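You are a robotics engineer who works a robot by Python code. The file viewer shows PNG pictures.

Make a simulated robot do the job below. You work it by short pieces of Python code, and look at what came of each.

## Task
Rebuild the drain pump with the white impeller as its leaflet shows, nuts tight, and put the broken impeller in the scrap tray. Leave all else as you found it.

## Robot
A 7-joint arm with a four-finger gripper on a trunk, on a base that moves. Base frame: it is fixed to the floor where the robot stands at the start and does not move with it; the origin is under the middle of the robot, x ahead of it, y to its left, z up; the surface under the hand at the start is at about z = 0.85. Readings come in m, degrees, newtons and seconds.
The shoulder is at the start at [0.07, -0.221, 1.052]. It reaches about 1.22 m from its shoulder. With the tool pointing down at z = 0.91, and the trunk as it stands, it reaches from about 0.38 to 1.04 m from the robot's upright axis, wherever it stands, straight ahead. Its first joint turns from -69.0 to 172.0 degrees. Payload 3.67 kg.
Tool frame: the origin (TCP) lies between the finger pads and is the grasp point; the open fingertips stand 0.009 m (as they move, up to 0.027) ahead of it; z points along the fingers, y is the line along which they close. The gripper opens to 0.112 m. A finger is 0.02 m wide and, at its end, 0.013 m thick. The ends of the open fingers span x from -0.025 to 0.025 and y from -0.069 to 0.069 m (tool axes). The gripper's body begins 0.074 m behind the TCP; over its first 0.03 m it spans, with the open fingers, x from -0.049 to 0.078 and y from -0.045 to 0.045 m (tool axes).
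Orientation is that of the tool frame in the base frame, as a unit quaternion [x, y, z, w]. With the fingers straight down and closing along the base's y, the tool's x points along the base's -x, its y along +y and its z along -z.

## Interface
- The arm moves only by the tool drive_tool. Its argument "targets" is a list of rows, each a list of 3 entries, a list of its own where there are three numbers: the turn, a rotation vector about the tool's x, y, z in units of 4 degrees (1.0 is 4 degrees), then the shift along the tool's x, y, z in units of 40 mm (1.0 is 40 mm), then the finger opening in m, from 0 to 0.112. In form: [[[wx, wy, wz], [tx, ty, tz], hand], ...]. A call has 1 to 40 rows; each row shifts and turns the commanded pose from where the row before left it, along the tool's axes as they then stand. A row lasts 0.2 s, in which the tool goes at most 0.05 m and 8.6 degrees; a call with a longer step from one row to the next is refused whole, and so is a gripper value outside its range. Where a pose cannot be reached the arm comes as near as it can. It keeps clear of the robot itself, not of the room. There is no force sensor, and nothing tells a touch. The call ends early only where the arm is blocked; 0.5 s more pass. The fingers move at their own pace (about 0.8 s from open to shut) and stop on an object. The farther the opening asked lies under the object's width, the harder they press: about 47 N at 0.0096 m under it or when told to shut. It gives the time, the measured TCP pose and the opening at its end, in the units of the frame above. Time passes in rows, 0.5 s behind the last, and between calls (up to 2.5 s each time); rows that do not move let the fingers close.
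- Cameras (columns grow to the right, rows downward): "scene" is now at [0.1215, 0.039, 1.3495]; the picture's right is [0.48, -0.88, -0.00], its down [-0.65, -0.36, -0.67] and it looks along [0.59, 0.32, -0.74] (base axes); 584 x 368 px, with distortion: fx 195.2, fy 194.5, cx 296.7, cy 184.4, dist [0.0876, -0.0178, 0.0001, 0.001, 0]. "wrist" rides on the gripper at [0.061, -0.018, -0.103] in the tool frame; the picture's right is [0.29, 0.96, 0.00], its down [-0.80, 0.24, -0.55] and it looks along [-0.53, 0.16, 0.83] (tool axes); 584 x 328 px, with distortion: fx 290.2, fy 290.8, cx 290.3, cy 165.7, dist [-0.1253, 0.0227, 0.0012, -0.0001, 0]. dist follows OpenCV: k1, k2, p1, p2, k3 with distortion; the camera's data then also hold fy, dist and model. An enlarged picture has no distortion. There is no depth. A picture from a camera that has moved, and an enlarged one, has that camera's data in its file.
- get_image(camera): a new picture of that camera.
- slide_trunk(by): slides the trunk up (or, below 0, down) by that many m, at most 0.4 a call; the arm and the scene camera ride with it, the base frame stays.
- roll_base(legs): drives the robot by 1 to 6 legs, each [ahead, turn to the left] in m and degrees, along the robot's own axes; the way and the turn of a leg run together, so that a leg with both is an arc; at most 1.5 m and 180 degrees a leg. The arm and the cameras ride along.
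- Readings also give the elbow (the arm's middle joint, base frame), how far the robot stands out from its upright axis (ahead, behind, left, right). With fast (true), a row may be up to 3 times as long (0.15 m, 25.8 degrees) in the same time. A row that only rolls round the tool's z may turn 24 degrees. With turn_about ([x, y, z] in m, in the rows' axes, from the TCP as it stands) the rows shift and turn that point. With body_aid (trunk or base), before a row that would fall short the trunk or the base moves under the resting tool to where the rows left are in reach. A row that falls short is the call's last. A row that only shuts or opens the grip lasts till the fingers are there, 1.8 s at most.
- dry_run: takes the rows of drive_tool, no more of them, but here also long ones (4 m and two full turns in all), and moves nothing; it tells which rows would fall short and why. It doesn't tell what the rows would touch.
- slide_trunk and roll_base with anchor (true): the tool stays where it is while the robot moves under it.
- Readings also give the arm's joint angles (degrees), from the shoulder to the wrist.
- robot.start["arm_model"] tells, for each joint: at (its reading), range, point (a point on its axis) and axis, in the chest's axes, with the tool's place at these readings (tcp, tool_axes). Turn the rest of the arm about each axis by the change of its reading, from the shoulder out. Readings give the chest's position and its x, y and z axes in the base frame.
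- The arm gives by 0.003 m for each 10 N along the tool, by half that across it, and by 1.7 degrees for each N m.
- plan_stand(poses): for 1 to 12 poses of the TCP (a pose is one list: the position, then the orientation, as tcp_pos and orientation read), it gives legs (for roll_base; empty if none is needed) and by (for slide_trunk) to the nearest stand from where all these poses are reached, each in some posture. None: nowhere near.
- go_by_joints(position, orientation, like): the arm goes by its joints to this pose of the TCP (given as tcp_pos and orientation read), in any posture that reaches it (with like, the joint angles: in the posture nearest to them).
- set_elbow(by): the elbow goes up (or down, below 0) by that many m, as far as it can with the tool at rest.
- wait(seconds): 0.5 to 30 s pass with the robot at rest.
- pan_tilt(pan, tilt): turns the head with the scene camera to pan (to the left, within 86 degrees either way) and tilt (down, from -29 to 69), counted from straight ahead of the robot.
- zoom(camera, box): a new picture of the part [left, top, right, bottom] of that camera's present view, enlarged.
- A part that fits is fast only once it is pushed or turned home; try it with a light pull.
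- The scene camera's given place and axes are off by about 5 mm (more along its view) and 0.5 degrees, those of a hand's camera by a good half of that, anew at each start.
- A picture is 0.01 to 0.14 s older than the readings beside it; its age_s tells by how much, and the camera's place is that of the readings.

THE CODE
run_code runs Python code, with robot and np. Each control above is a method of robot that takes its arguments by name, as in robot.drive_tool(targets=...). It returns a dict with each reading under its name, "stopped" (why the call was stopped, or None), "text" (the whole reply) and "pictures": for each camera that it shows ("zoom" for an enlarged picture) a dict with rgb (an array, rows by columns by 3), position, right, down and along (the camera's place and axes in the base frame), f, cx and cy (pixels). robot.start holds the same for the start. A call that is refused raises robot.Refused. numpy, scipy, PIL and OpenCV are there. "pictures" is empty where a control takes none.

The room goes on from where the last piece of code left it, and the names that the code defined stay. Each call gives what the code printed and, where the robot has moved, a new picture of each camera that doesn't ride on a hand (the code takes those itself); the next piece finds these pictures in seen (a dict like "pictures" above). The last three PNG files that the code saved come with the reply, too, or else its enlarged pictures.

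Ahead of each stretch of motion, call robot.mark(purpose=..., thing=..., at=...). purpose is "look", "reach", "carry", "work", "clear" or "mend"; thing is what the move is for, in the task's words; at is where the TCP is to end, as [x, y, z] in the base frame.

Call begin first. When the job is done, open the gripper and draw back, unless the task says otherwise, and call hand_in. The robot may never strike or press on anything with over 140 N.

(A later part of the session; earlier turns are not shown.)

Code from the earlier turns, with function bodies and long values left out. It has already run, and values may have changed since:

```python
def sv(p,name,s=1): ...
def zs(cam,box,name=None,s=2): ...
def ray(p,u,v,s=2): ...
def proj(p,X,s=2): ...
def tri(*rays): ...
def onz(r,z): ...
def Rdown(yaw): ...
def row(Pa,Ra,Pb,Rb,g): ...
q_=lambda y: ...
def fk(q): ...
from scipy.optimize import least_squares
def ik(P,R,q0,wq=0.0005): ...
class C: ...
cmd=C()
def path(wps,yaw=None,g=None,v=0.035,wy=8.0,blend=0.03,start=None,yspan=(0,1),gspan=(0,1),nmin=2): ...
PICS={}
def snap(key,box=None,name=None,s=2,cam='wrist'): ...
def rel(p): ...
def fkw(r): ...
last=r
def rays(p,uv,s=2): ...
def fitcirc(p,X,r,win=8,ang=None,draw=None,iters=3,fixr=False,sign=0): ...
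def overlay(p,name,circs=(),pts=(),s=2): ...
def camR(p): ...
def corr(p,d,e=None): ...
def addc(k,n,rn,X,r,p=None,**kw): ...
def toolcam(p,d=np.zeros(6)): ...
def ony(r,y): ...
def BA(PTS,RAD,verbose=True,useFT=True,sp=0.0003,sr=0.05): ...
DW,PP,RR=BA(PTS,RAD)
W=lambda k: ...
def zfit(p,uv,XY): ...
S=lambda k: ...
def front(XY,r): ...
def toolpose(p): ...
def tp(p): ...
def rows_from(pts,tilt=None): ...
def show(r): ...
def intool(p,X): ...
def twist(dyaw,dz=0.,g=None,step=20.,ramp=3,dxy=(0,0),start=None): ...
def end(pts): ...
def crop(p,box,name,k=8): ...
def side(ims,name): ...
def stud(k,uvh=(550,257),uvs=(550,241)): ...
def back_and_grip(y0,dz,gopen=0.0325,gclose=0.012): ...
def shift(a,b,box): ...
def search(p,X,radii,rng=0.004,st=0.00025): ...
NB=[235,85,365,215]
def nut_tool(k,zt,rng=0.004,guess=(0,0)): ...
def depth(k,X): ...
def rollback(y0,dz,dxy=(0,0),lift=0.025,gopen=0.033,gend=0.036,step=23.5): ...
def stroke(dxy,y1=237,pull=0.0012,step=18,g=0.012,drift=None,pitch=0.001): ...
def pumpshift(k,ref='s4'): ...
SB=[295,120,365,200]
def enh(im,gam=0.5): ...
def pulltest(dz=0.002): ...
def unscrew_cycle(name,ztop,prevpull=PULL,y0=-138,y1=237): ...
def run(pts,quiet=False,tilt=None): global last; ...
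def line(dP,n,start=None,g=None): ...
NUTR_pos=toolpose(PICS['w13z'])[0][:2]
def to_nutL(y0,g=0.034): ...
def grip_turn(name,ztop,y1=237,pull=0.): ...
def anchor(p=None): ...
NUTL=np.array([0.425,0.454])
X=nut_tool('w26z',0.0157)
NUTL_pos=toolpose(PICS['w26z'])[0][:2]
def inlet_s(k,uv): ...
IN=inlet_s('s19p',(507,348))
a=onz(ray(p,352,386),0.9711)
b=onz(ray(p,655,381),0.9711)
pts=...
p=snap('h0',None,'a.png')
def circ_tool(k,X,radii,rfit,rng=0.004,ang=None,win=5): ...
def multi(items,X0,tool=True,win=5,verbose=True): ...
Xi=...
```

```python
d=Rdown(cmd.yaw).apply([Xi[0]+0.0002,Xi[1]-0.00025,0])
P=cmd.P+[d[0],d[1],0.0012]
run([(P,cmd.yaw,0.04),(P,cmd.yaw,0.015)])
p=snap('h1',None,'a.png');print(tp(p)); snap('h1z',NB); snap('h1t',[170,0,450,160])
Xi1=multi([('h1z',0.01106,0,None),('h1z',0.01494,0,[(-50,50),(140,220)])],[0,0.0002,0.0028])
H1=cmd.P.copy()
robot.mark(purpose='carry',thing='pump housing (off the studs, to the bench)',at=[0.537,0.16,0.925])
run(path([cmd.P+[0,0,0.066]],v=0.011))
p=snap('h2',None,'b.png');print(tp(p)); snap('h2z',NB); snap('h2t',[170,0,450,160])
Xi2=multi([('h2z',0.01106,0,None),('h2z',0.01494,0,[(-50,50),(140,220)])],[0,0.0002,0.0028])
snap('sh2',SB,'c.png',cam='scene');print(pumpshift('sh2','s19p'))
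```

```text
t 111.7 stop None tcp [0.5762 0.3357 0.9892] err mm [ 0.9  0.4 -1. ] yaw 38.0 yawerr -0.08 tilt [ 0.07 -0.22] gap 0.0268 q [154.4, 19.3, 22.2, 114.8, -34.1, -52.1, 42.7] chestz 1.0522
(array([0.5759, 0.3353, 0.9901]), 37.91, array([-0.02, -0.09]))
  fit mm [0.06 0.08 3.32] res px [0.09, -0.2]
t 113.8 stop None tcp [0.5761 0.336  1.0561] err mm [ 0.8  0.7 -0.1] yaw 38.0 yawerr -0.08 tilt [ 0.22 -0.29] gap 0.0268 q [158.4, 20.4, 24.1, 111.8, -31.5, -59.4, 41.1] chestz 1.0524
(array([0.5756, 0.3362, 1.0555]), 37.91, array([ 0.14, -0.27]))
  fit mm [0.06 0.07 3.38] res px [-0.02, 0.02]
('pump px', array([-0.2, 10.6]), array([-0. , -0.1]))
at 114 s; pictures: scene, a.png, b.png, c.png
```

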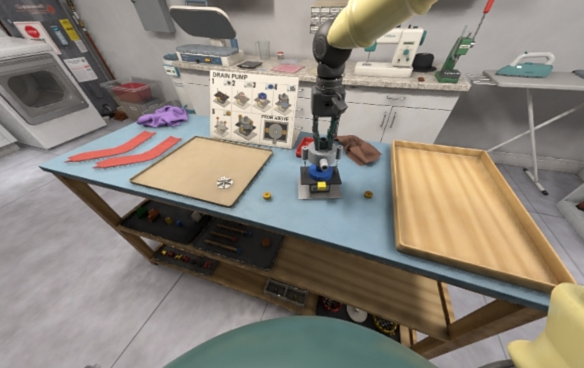

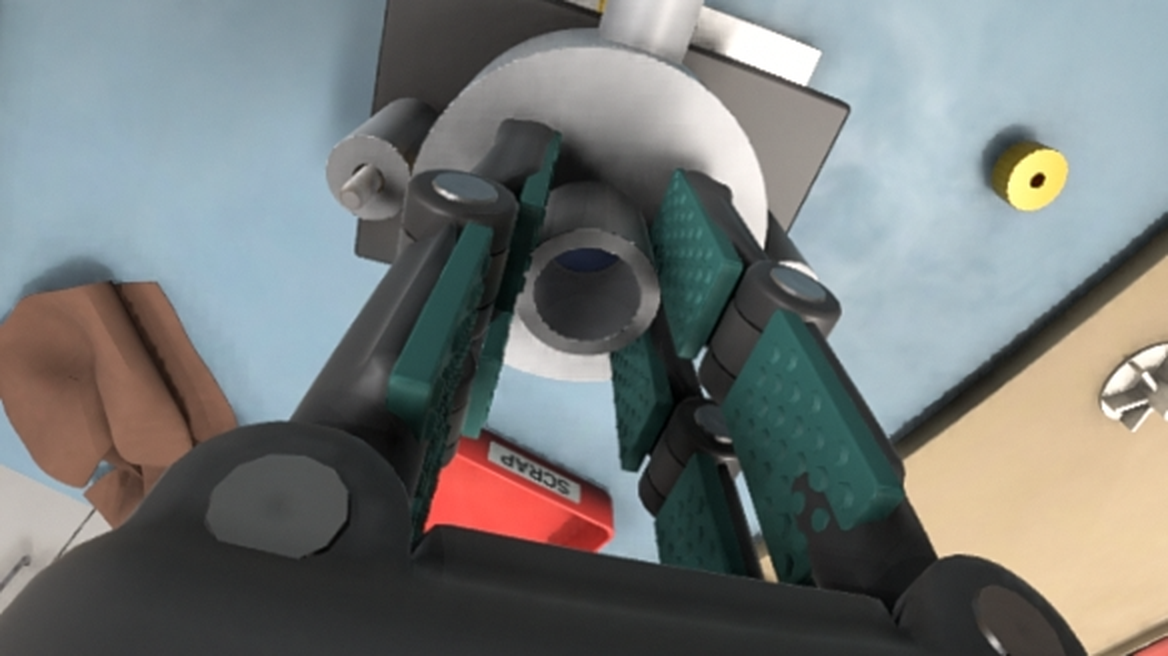

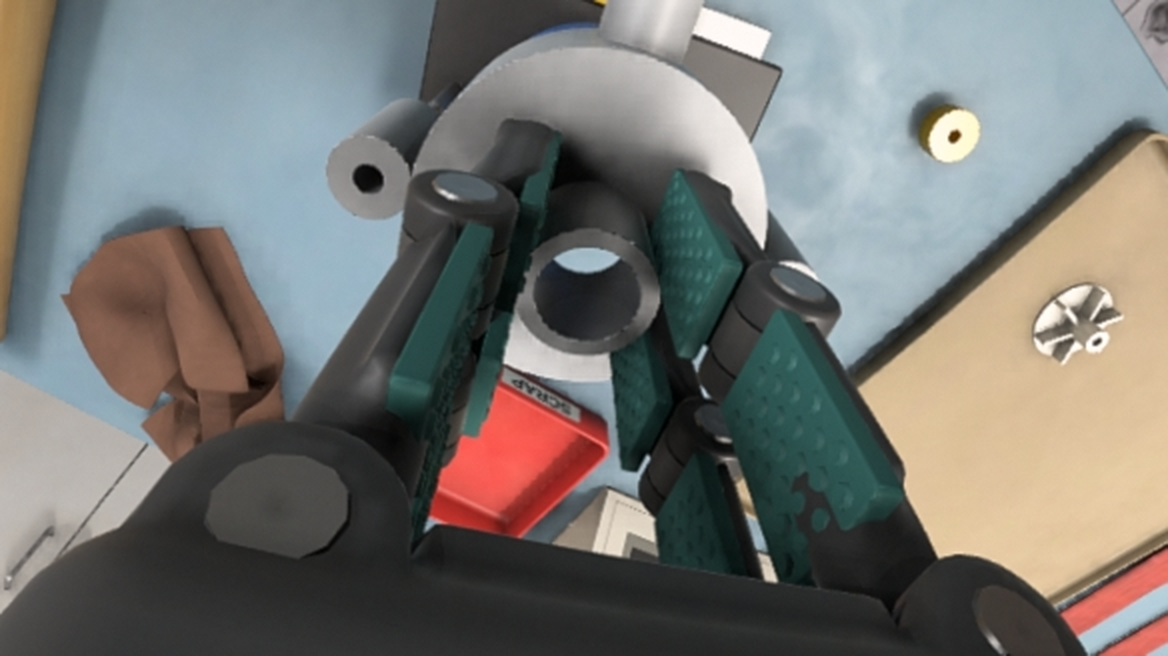

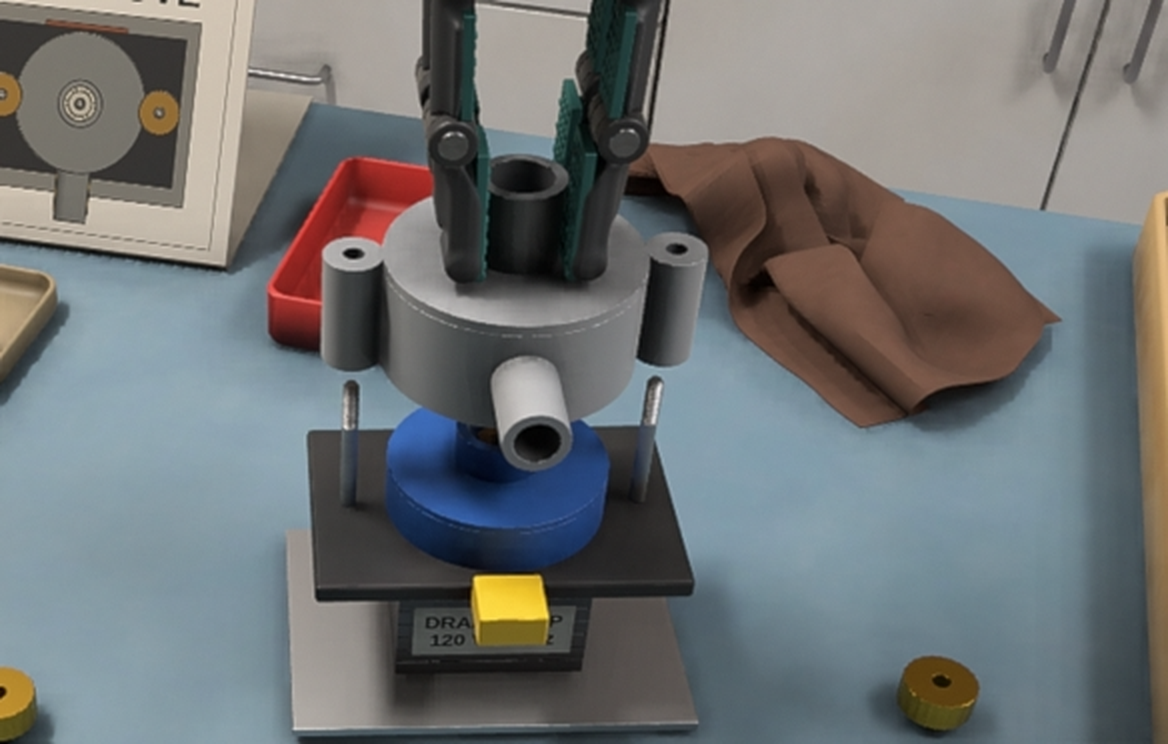

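```python
snap('h2a',[150,0,260,120],'a.png'); snap('h2b',[330,0,420,80]); snap('h2i',[490,125,584,200],'b.png'); snap('h2n',[445,40,505,95]); snap('sh2b',[305,140,350,190],'c.png',cam='scene')
p=S('s19p'); print('boss tops',zfit(p,(350,418),a[:2]),zfit(p,(652,413),b[:2]))
p=S('sh2'); print('stud feet',zfit(p,(349,503),a[:2]),zfit(p,(640,498),b[:2]))
print('nutL',tri(ray(W('h1'),1037,180),ray(W('h2'),954,135),ray(S('s19'),204,624)))
print('nutL',onz(ray(W('h1'),1037,180),0.865),onz(ray(W('h2'),954,135),0.865),NUTL_pos)
print('nutR',zfit(S('s19p'),(941,682),NUTR_pos),NUTR_pos)
print('imp',tri(ray(S('s_imp'),480,283),ray(W('w_imp'),1012,345),ray(W('h2'),1097,342)))
print('plate FL',tri(ray(W('h1'),850,105),ray(W('h2'),782,68),ray(S('sh2'),316,590)))
print('base FL',tri(ray(W('h1'),821,52),ray(W('h2'),770,32),ray(S('sh2'),293,729)))
```

```text
boss tops [0.5416 0.3765 0.957 ] [0.6086 0.2906 0.9572]
stud feet [0.542  0.376  0.9172] [0.6089 0.2898 0.9175]
nutL (array([0.4256, 0.4539, 0.8654]), [0.0012, 0.0007, 0.0006])
nutL [0.4245 0.4556 0.865 ] [0.4262 0.4537 0.865 ] [0.426  0.4535]
nutR [0.6404 0.1718 0.8655] [0.6401 0.1739]
imp (array([0.3831, 0.6299, 0.8779]), [0.0009, 0.0005, 0.0008])
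plate FL (array([0.4977, 0.3598, 0.9146]), [0.0007, 0.0005, 0.0004])
base FL (array([0.4842, 0.3599, 0.8546]), [0.0011, 0.0006, 0.0006])
at 114 s; pictures: a.png, b.png, c.png
```

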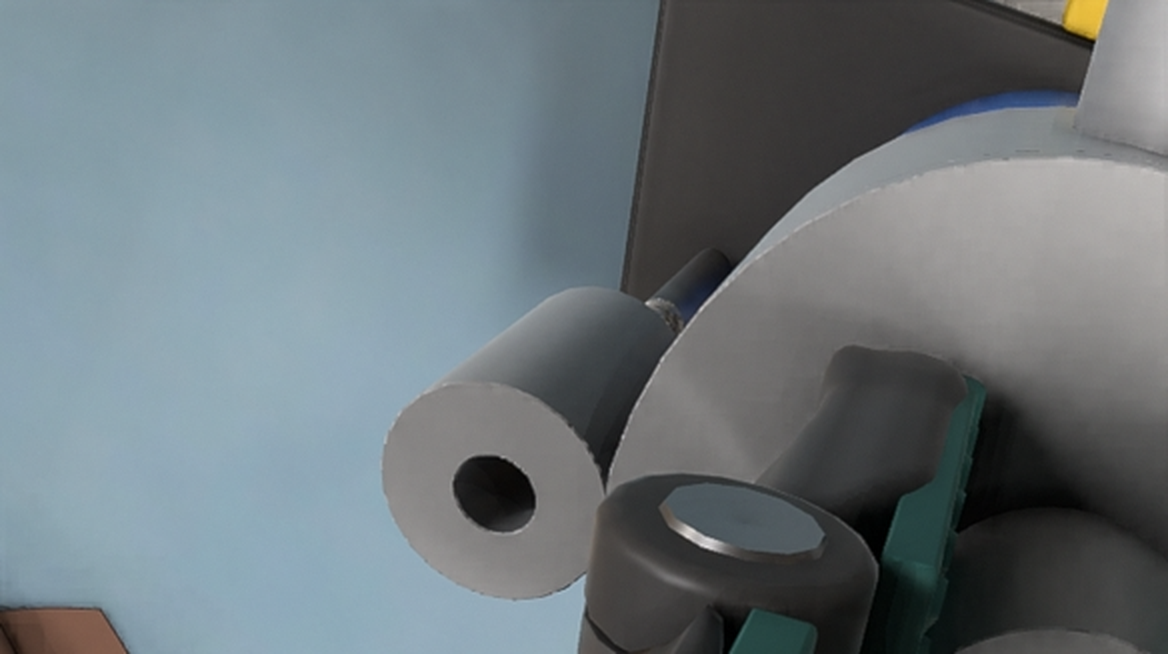

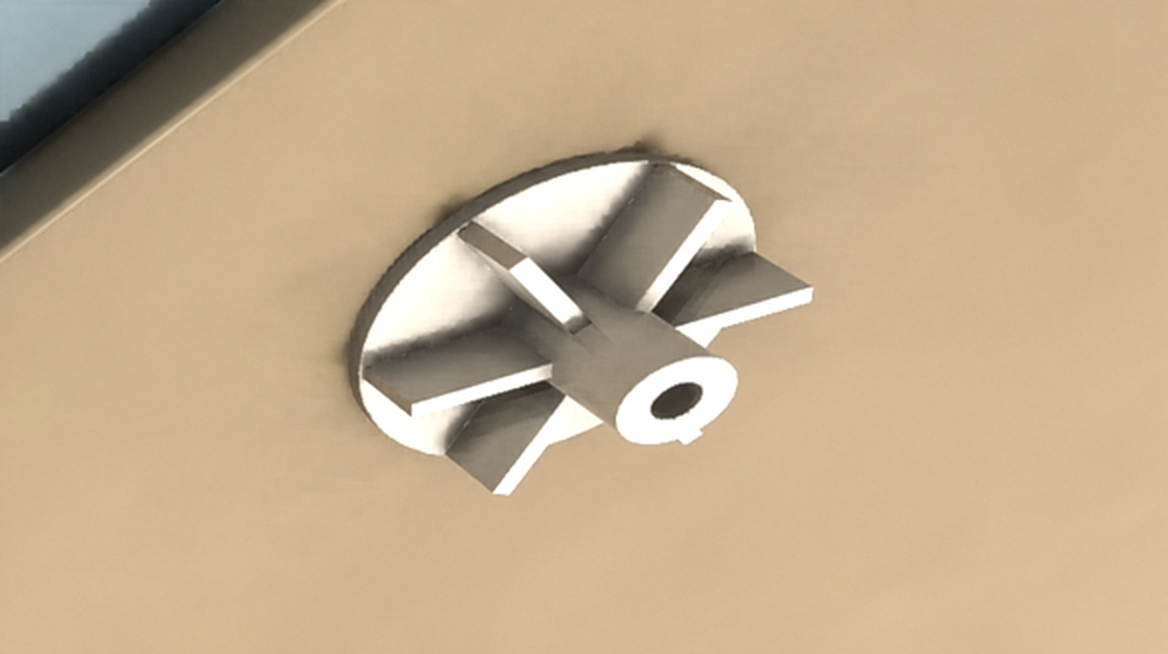

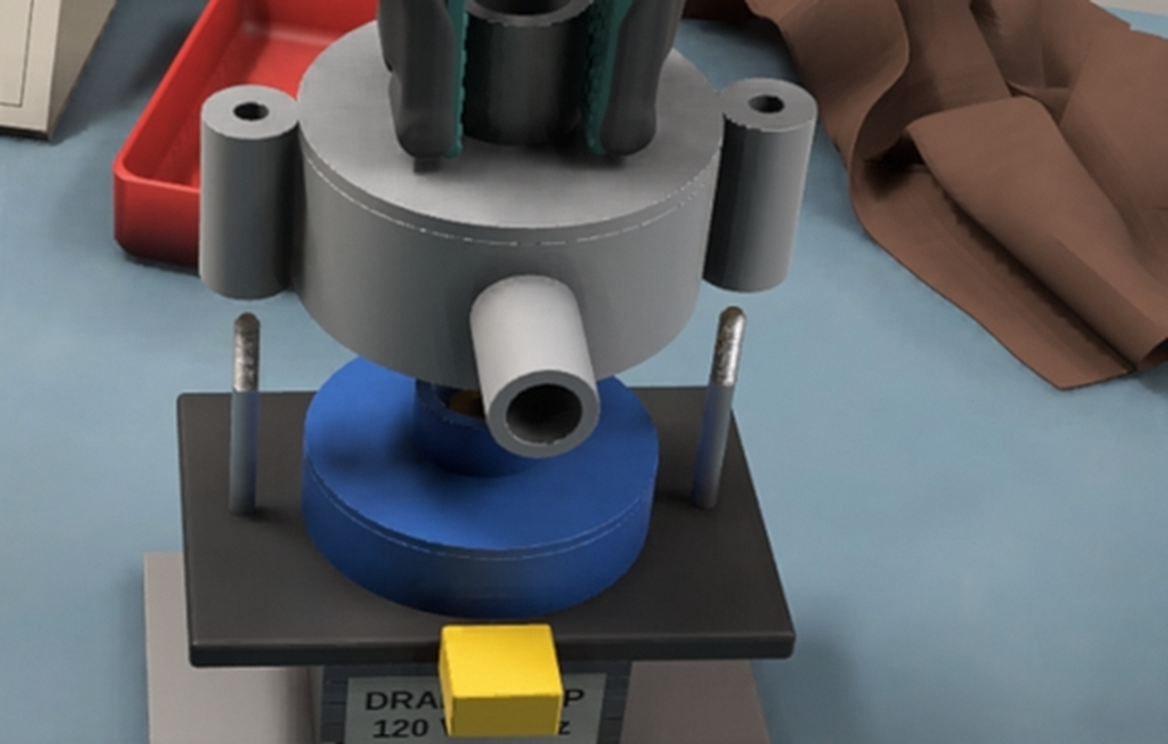

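```python
TZ=0.8485
HO=np.array([0.535,0.155])
H2=cmd.P.copy()
robot.mark(purpose='carry',thing='pump housing (to the bench)',at=[0.535,0.155,0.922])
pts=path([[H2[0]-0.008,H2[1]-0.035,1.07],[HO[0],HO[1],1.065],[HO[0],HO[1],0.932]],v=0.028,blend=[0.02,0.04])
pts+=line([0,0,-0.0105],3,start=end(pts))
print(len(pts),robot.dry_run(targets=rows_from(pts))['text'])
run(pts)
p=snap('h3',None,'a.png');print(tp(p)); snap('h3z',NB); snap('h3a',[150,0,260,120])
multi([('h3z',0.01106,0,None),('h3z',0.01494,0,[(-50,50),(140,220)])],[0,0.0002,0.0033])
snap('sh3',[325,170,395,235],'b.png',cam='scene'); snap('sh3p',[300,150,345,200],'c.png',cam='scene');
```

```text
17 every row is in reach
t 117.6 stop None tcp [0.5371 0.1566 0.9222] err mm [2.1 1.6 0.7] yaw 38.0 yawerr -0.08 tilt [ 0.07 -0.22] gap 0.0268 q [151.2, 56.5, 33.2, 137.3, -69.5, -69.3, 67.7] chestz 1.0517
(array([0.5362, 0.1553, 0.9212]), 37.96, array([ 0.02, -0.25]))
  fit mm [-0.07  0.06  3.6 ] res px [0.2, -0.19]
at 118 s; pictures: scene, a.png, b.png, c.png
```

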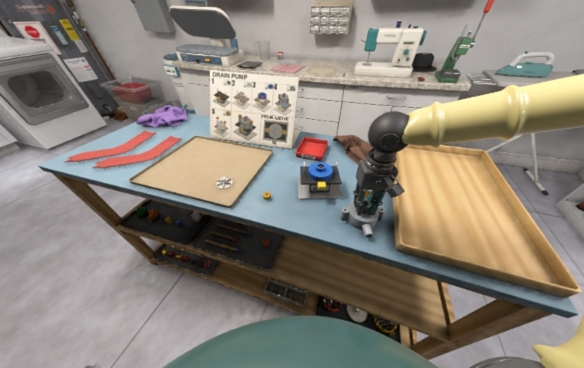

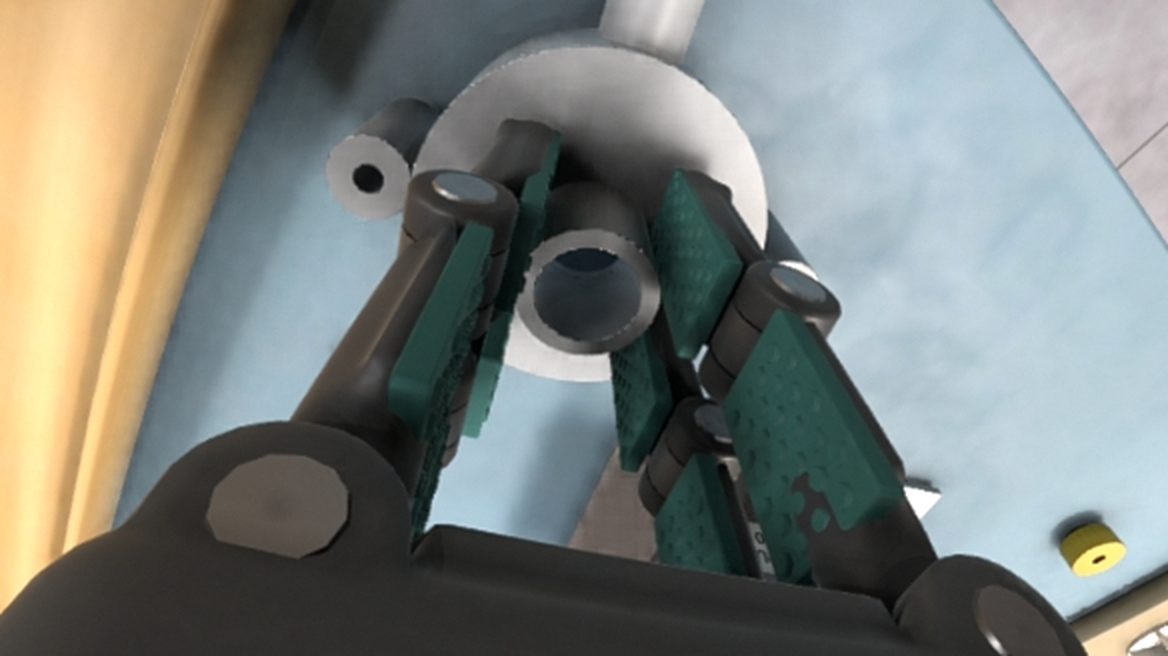

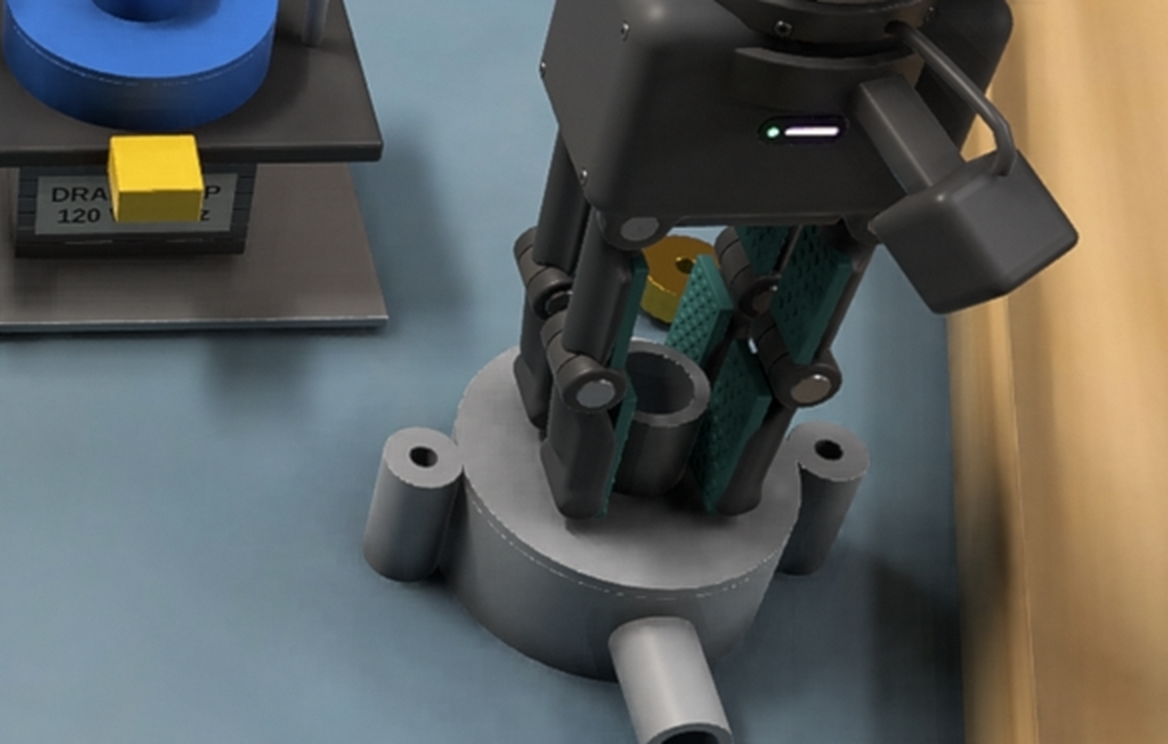

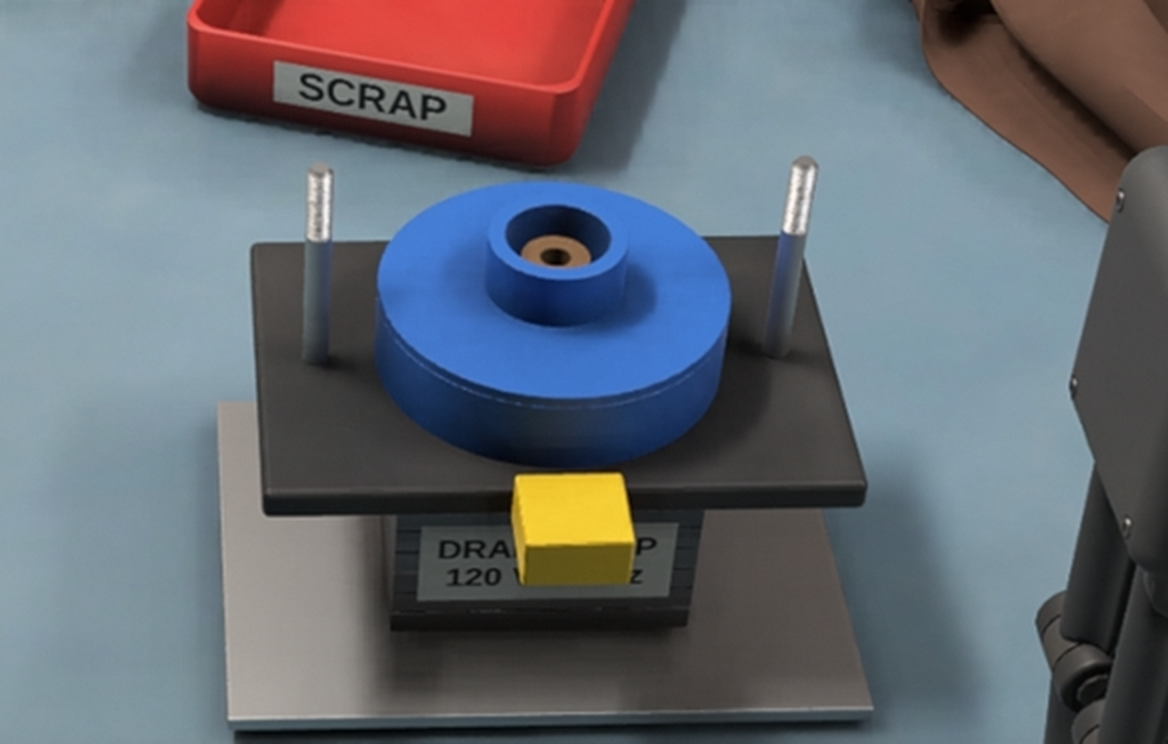

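```python
H3=cmd.P.copy(); H3m=toolpose(PICS['h3'])[0]
p=S('sh3p'); CEN=IN[:2].copy()
sa=onz(ray(p,320,168),0.9711);sb=onz(ray(p,805,161),0.9711);print(sa,sb,(sa+sb)/2)
zn=zfit(p,(558,238),CEN)[2]; print(zn)
res=fitcirc(p,[*CEN,zn],0.0115,win=10);print(res, zfit(p,res[4],CEN))
res=fitcirc(p,[*CEN,zn],0.015,win=6);print(res, zfit(p,res[4],CEN))
zb=zfit(p,(555,285),CEN)[2];res=fitcirc(p,[*CEN,zb],0.038,win=14);print(res, zfit(p,res[4],CEN))
print('hub top',zfit(p,(556,257),CEN))
o=p['position'];print('liner foot',zfit(p,(550,468),front(CEN,0.0385)),'neck foot',zfit(p,(556,325),front(CEN,0.015)))
```

```text
[0.5422 0.3769 0.9711] [0.6087 0.2914 0.9711] [0.5754 0.3341 0.9711]
0.9502165065459085
(array([0.5771, 0.3345, 0.9502]), np.float64(0.011947728125525057), 0.12, 120, array([557.5476, 235.8037])) [0.5763 0.3341 0.9508]
(array([0.5767, 0.3344, 0.9502]), np.float64(0.015858143688086024), 0.18, 84, array([557.2381, 236.6434])) [0.5763 0.3342 0.9506]
(array([0.5764, 0.334 , 0.9368]), np.float64(0.04062244930652191), 0.25, 120, array([553.0913, 284.6589])) [0.5764 0.334  0.9368]
hub top [0.5764 0.334  0.9448]
liner foot [0.5439 0.313  0.9144] neck foot [0.5639 0.3256 0.9369]
at 118 s; pictures: none, as the robot has not moved
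```

```python
robot.mark(purpose='reach',thing='blue liner',at=[float(CEN[0]),float(CEN[1]),0.966])
pts=[(cmd.P.copy(),cmd.yaw,0.044)]
pts+=path([[HO[0],HO[1],1.01],[CEN[0]-0.0005,CEN[1],1.03],[CEN[0]-0.0005,CEN[1],0.967]],g=0.046,v=0.03,blend=[0.05,0.03],start=end(pts))
print(len(pts),robot.dry_run(targets=rows_from(pts))['text'])
run(pts)
p=snap('l0',None,'a.png');print(tp(p)); snap('l0z',NB,'b.png')
zt=tp(p)[0][2]-0.9507; X=circ_tool('l0z',[0,0,zt],[0.012,0.016],0.012);print(X)
Xl=multi([('l0z',0.012,0,None),('l0z',0.016,0,None)],X[0])
snap('sl0',[325,170,395,235],'c.png',cam='scene');
```

```text
14 every row is in reach
t 121.5 stop None tcp [0.5764 0.3349 0.9661] err mm [ 0.8  0.3 -0.9] yaw 38.0 yawerr -0.08 tilt [ 0.18 -0.18] gap 0.0459 q [139.6, 37.4, 43.7, 115.8, -58.6, -66.8, 62.4] chestz 1.0524
(array([0.5747, 0.3333, 0.9657]), 37.9, array([ 0.09, -0.16]))
(array([-0.0005,  0.0004,  0.015 ]), np.float64(0.01217330406777072), 0.31, 120, array([551.5517, 261.4012]))
  fit mm [-0.17  0.27 14.38] res px [0.65, -0.43]
at 121 s; pictures: scene, a.png, b.png, c.png
```

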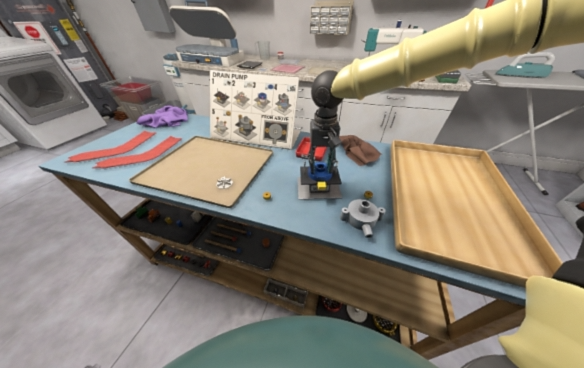

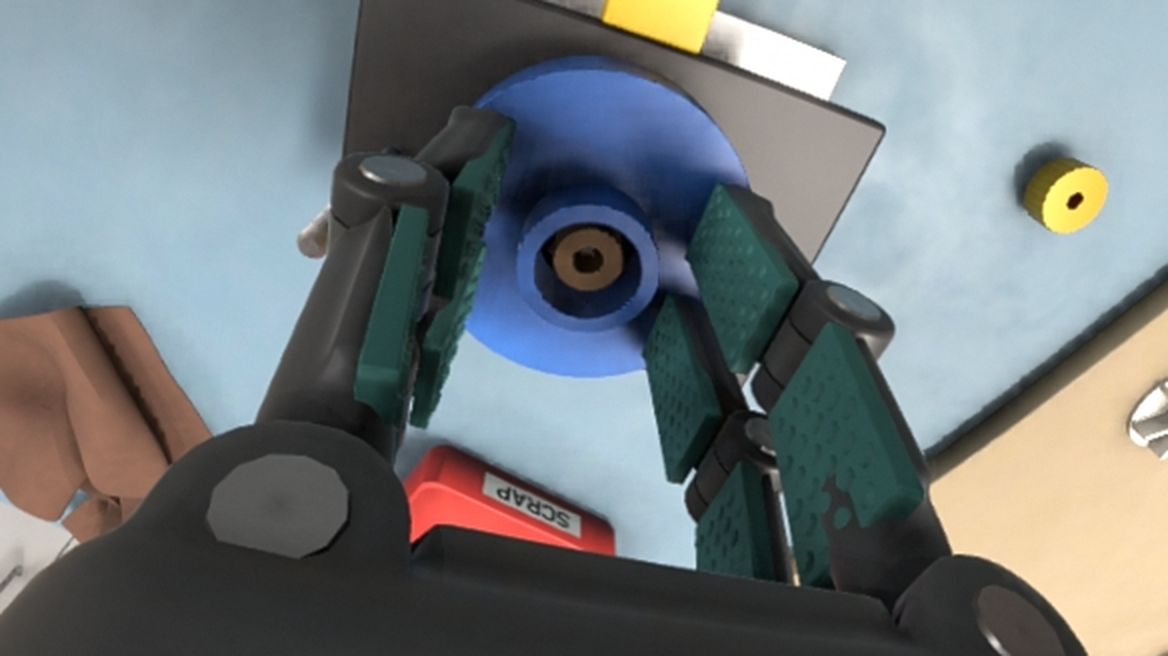

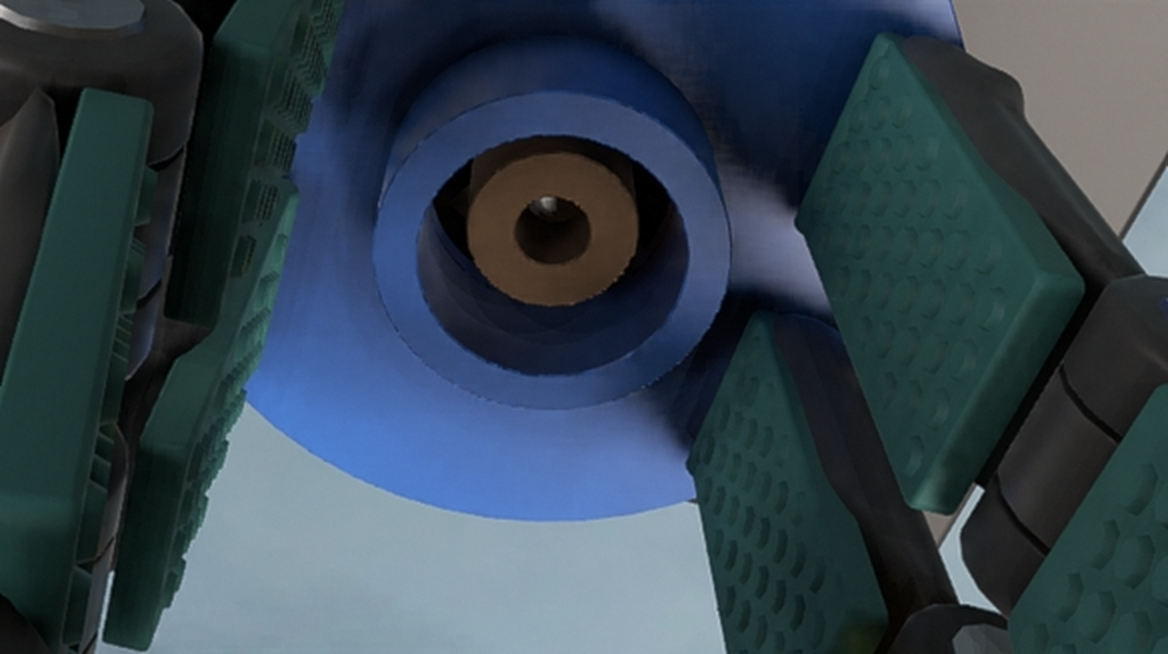

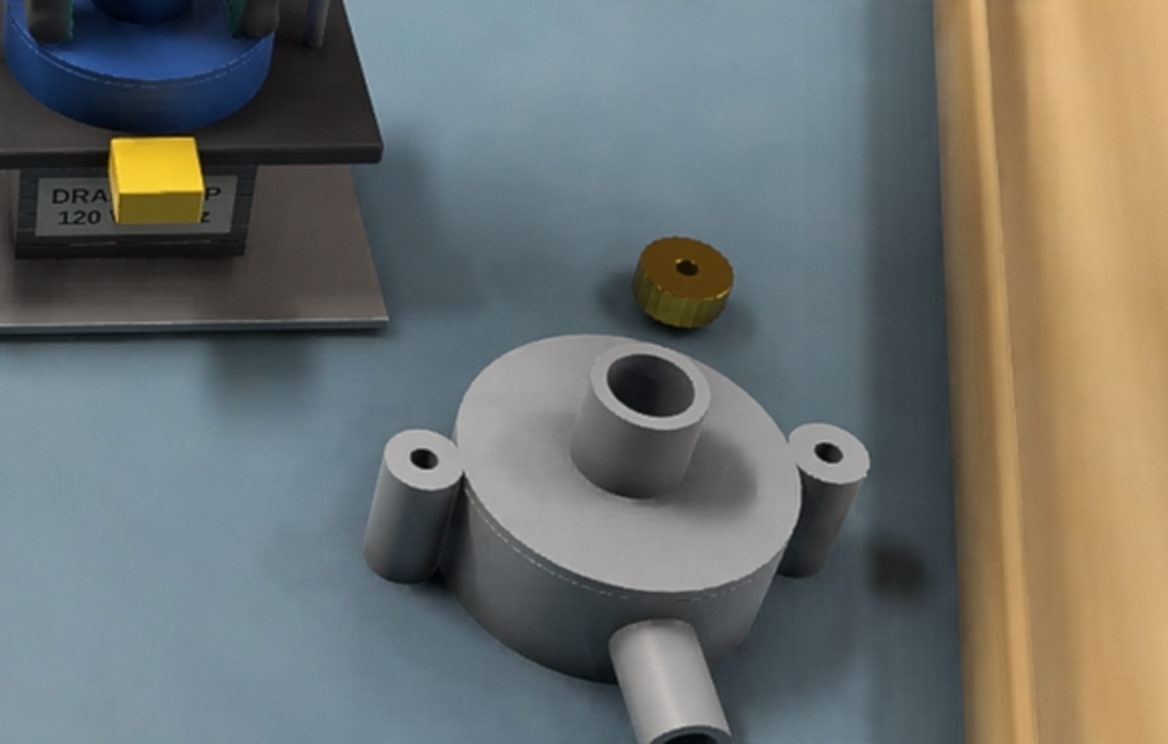

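```python
run([(cmd.P.copy(),cmd.yaw,0.018)])
p=snap('l1',None);print(tp(p)); snap('l1z',NB); snap('l1b',[330,0,460,100]); snap('l1a',[140,0,280,140])
Xl1=multi([('l1z',0.0121,0,None),('l1z',0.0159,0,[(-50,50),(140,220)])],[0,0.0002,0.0145])
L1=cmd.P.copy(); L1m=toolpose(p)[0]
robot.mark(purpose='carry',thing='blue liner (to the bench)',at=[0.543,0.511,0.899])
run(path([cmd.P+[0,0,0.066]],v=0.014))
p=snap('l2',None,'a.png');print(tp(p)); snap('l2z',NB); snap('l2b',[330,0,460,100]); snap('l2a',[140,0,280,140])
multi([('l2z',0.0121,0,None),('l2z',0.0159,0,[(-50,50),(140,220)])],[0,0.0002,0.0145])
snap('sl2',[300,140,345,190],'c.png',cam='scene');
```

```text
t 122.0 stop None tcp [0.5767 0.335  0.9676] err mm [1.1 0.4 0.6] yaw 38.0 yawerr -0.08 tilt [ 0.18 -0.18] gap 0.0288 q [139.7, 37.4, 43.7, 115.7, -58.5, -66.8, 62.4] chestz 1.0525
(array([0.5765, 0.3346, 0.9672]), 37.9, array([ 0.01, -0.17]))
  fit mm [-0.1   0.   15.29] res px [0.05, -0.05]
t 124.1 stop None tcp [0.5768 0.3352 1.0328] err mm [ 1.2  0.6 -0.2] yaw 38.0 yawerr -0.08 tilt [ 0.18 -0.18] gap 0.0288 q [143.7, 37.4, 45.7, 113.0, -53.7, -72.2, 59.8] chestz 1.0518
(array([0.5769, 0.3346, 1.0329]), 37.82, array([ 0.07, -0.23]))
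  fit mm [ 0.11  0.01 14.82] res px [0.05, -0.24]
at 124 s; pictures: scene, a.png, c.png
```

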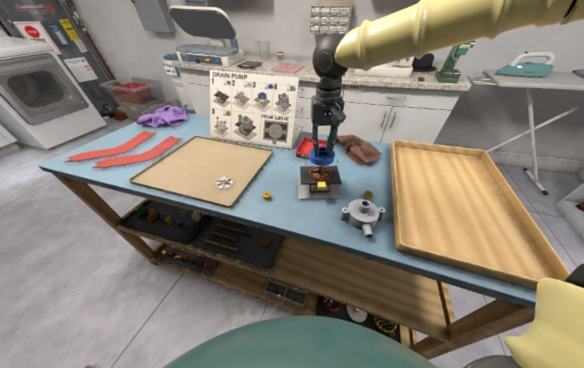

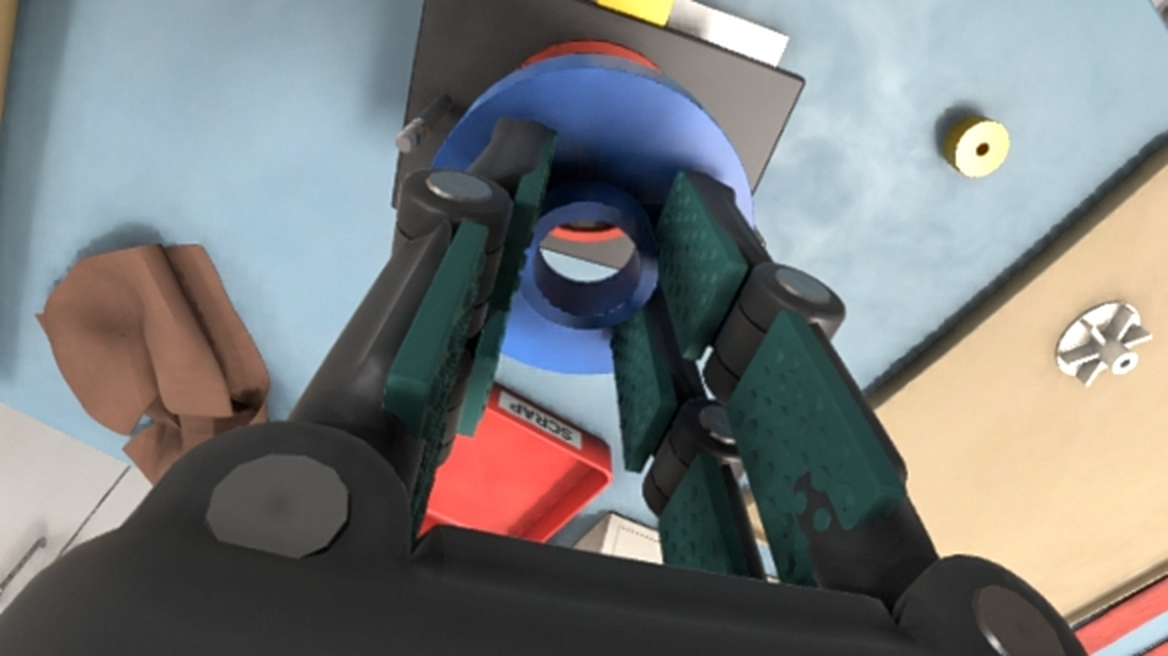

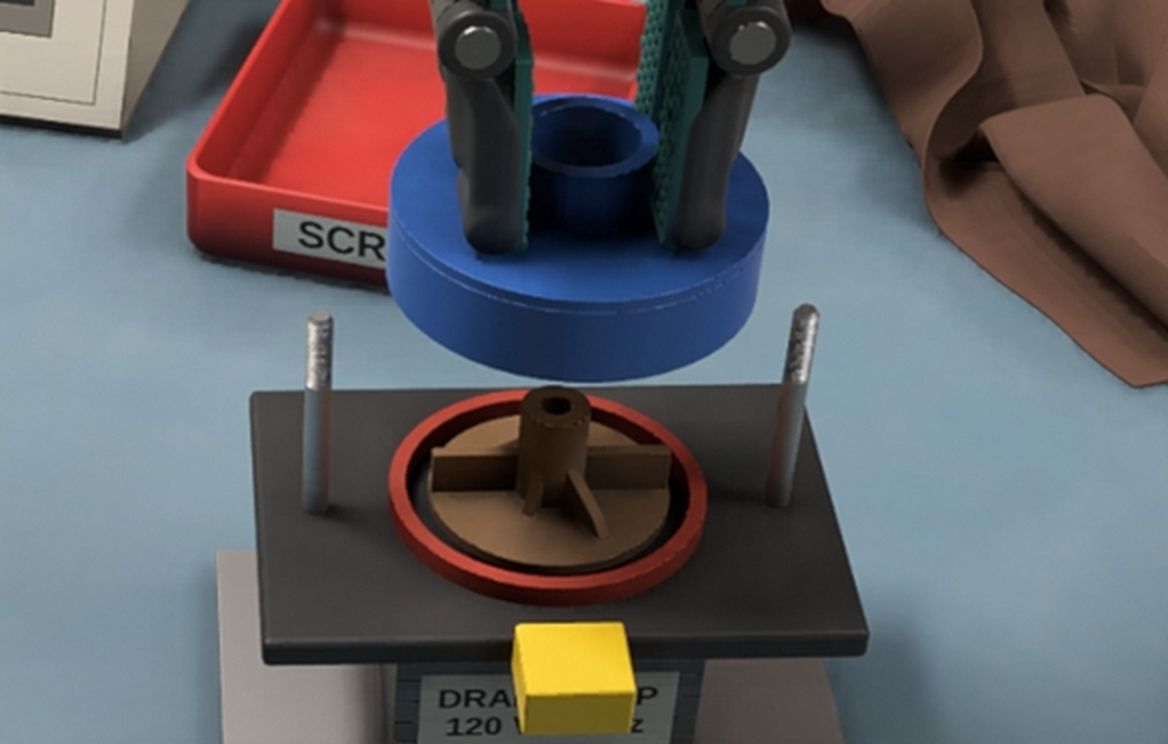

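```python
L2=cmd.P.copy(); LI=np.array([0.540,0.513])
pts=path([[L2[0]-0.006,L2[1]+0.03,1.042],[LI[0],LI[1],1.04],[LI[0],LI[1],0.909]],v=0.028,blend=[0.02,0.04])
pts+=line([0,0,-0.0105],3,start=end(pts))
print(len(pts),robot.dry_run(targets=rows_from(pts))['text'])
run(pts)
p=snap('l3',None,'a.png');print(tp(p)); snap('l3z',NB)
multi([('l3z',0.0121,0,None),('l3z',0.0159,0,[(-50,50),(140,220)])],[0,0.0002,0.0145])
L3=cmd.P.copy(); L3m=toolpose(p)[0]
snap('sl3',[255,140,345,205],'b.png',cam='scene'); snap('sl3p',[305,160,337,185],'c.png',cam='scene');
```

```text
17 every row is in reach
t 127.9 stop None tcp [0.5433 0.5128 0.899 ] err mm [ 3.3 -0.2  0.5] yaw 38.0 yawerr -0.08 tilt [ 0.29 -0.14] gap 0.0288 q [126.6, 18.4, 47.6, 98.2, -55.3, -61.7, 64.1] chestz 1.0525
(array([0.5421, 0.5125, 0.8992]), 37.88, array([ 0.25, -0.16]))
  fit mm [ 0.19  0.04 14.69] res px [0.1, -0.33]
at 128 s; pictures: scene, a.png, b.png, c.png
```

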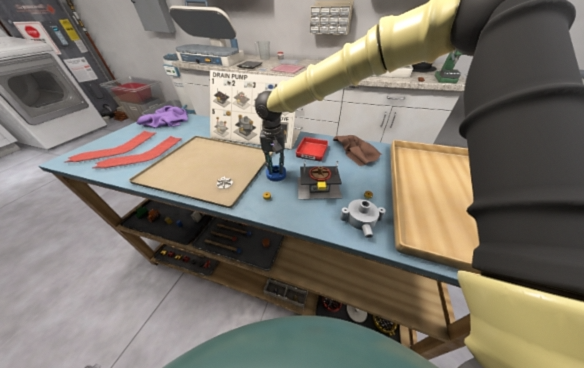

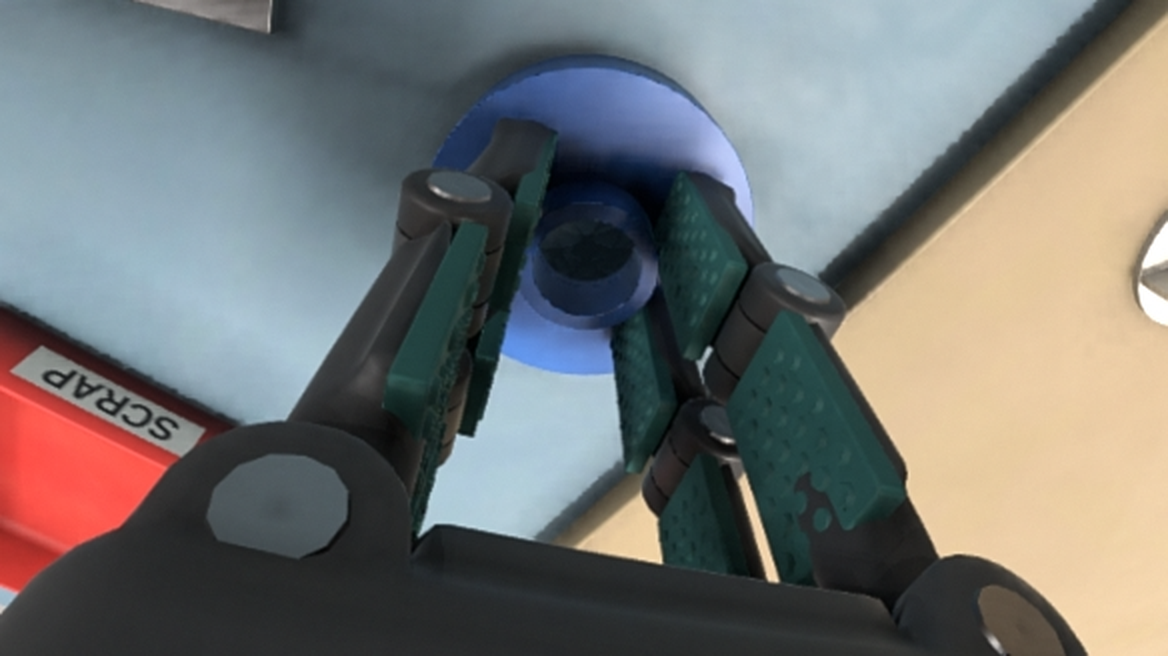

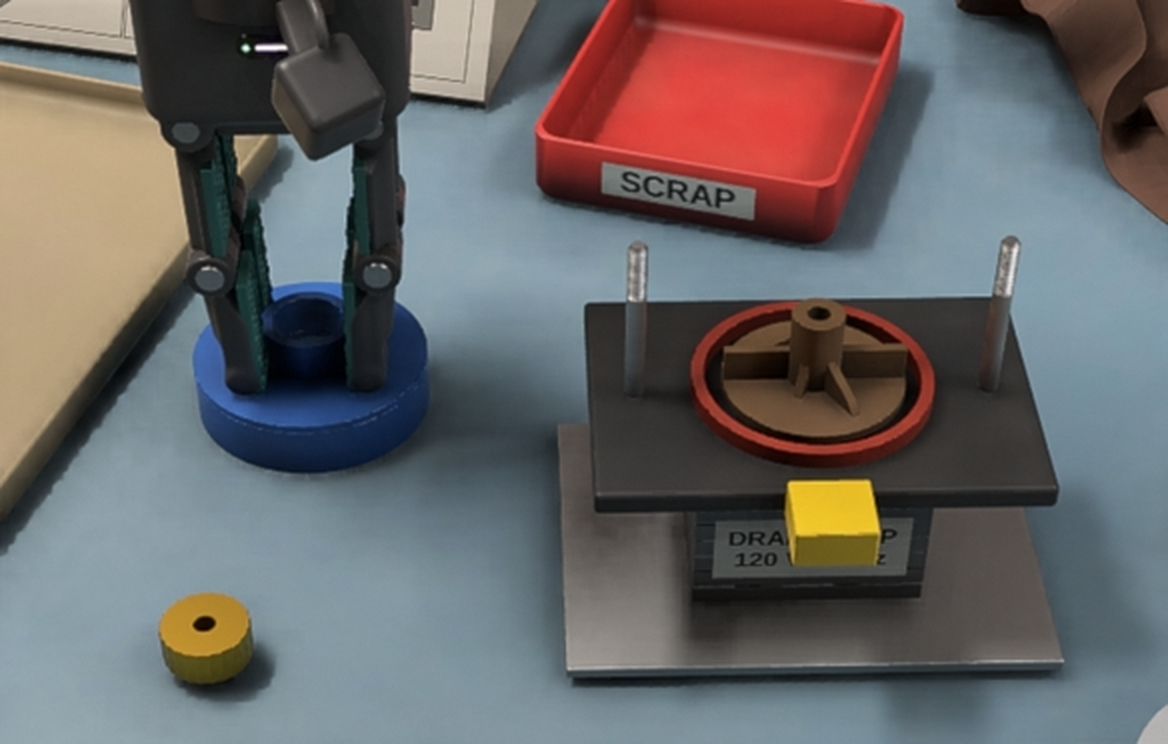

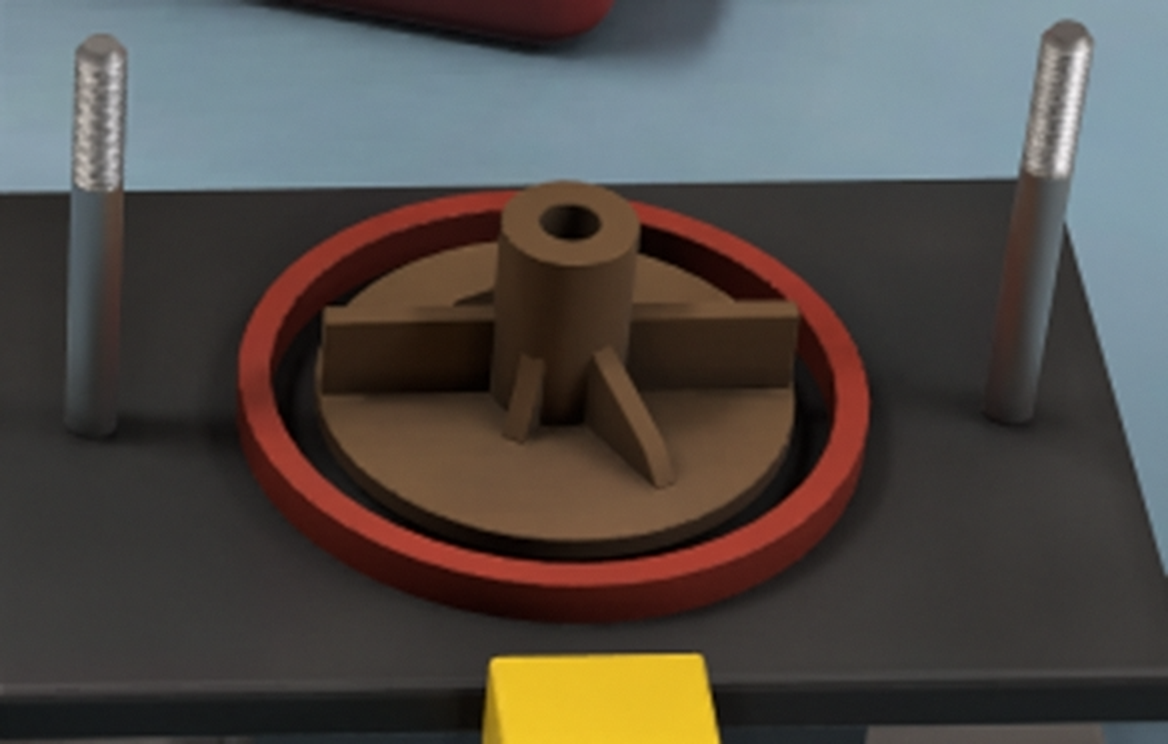

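```python
p=S('sl3p')
zh=zfit(p,(570,221),CEN); print('hub top',zh)
print('hub',fitcirc(p,zh,0.008,win=8)[:3],'hole',fitcirc(p,zh,0.0035,win=8)[:3])
C2=zh[:2]
u=np.array([0.616,-0.788])
print('vane top R',zfit(p,(796,309),C2+u*0.028),'L',zfit(p,(324,316),C2-u*0.028),'vane foot R',zfit(p,(794,386),C2+u*0.028))
print('disc top front',zfit(p,(560,540),front(C2,0.028)),'bottom',zfit(p,(560,557),front(C2,0.028)))
print('ring top front',zfit(p,(556,585),front(C2,0.0372)),'foot',zfit(p,(553,622),front(C2,0.0372)))
print(fitcirc(p,[*C2,0.920],0.0372,win=10,ang=[(90,330)])[:3])
IMP=tri(ray(S('s_imp'),480,283),ray(W('w_imp'),1012,345),ray(W('h2i'),676,400))[0];print(IMP)
for k in ('s_imp','w_imp','h2i'):
    q=S(k) if k[0]=='s' else W(k)
    X=search(q,IMP,[0.008,0.0035],0.003); print(k,fitcirc(q,X,0.008,win=5)[:3],fitcirc(q,X,0.0035,win=5)[:3])
q=S('s_imp'); 
for z in (0.852,0.854,0.856): print(z,fitcirc(q,[*IMP[:2],z],0.028,win=8,ang=[(150,360)])[:3])
```

```text
hub top [0.5763 0.3342 0.9449]
hub (array([0.5761, 0.334 , 0.9449]), np.float64(0.007963355179932241), 0.23) hole (array([0.5761, 0.3341, 0.9449]), np.float64(0.0034465149761206027), 0.18)
vane top R [0.5933 0.3126 0.9314] L [0.5593 0.3559 0.9317] vane foot R [0.5937 0.3117 0.9201]
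disc top front [0.5527 0.3189 0.9208] bottom [0.5528 0.3187 0.9183]
ring top front [0.5446 0.3145 0.9219] foot [0.5446 0.3145 0.9164]
(array([0.5778, 0.3352, 0.92  ]), np.float64(0.03693233901786784), 0.27)
[0.383  0.6297 0.8781]
s_imp (array([0.3828, 0.6285, 0.8781]), np.float64(0.007973902465116589), 0.15) (array([0.3828, 0.6285, 0.8781]), np.float64(0.003377569737465826), 0.1)
w_imp (array([0.3828, 0.6299, 0.8781]), np.float64(0.008015800320318962), 0.09) (array([0.3828, 0.6299, 0.8781]), np.float64(0.003384413461374515), 0.05)
h2i (array([0.3829, 0.6312, 0.8781]), np.float64(0.008020015288875998), 0.09) (array([0.3829, 0.6312, 0.8781]), np.float64(0.0033993575216363205), 0.07)
0.852 (array([0.3839, 0.6309, 0.852 ]), np.float64(0.02809506118328792), 0.16)
0.854 (array([0.3828, 0.6285, 0.854 ]), np.float64(0.02798674534004089), 0.14)
0.856 (array([0.3831, 0.6278, 0.856 ]), np.float64(0.02773879248033866), 0.5)
at 128 s; pictures: none, as the robot has not moved
```

```python
robot.mark(purpose='reach',thing='broken impeller',at=[float(CEN[0]),float(CEN[1]),0.961])
pts=[(cmd.P.copy(),cmd.yaw,0.044)]
T=np.array([L1[0]-0.0002,L1[1]-0.0002])
pts+=path([[LI[0],LI[1],1.005],[T[0],T[1],1.03],[T[0],T[1],0.962]],g=0.028,v=0.03,blend=[0.04,0.035],start=end(pts),gspan=(0.3,0.8))
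print(len(pts),robot.dry_run(targets=rows_from(pts))['text'])
run(pts)
p=snap('b0',None,'a.png');print(tp(p)); snap('b0z',NB,'b.png')
zt=tp(p)[0][2]-0.9449; X=circ_tool('b0z',[0,0,zt],[0.008,0.0034],0.008);print(X)
Xb=multi([('b0z',0.008,0,None),('b0z',0.0034,0,None)],X[0])
snap('sb0',[300,150,345,190],'c.png',cam='scene');
```

```text
15 every row is in reach
t 131.9 stop None tcp [0.576  0.334  0.9617] err mm [ 0.6 -0.4 -0.3] yaw 38.0 yawerr -0.08 tilt [-0.18  0.18] gap 0.0281 q [139.6, 37.3, 43.0, 116.0, -58.6, -65.7, 62.3] chestz 1.0518
(array([0.5756, 0.3344, 0.9607]), 37.83, array([-0.25,  0.04]))
(array([-0.0007,  0.0008,  0.0158]), np.float64(0.007969105781931194), 0.33, 119, array([554.5059, 260.5069]))
  fit mm [-0.51  0.65 15.37] res px [-0.25, 0.66]
at 132 s; pictures: scene, a.png, b.png, c.png
```

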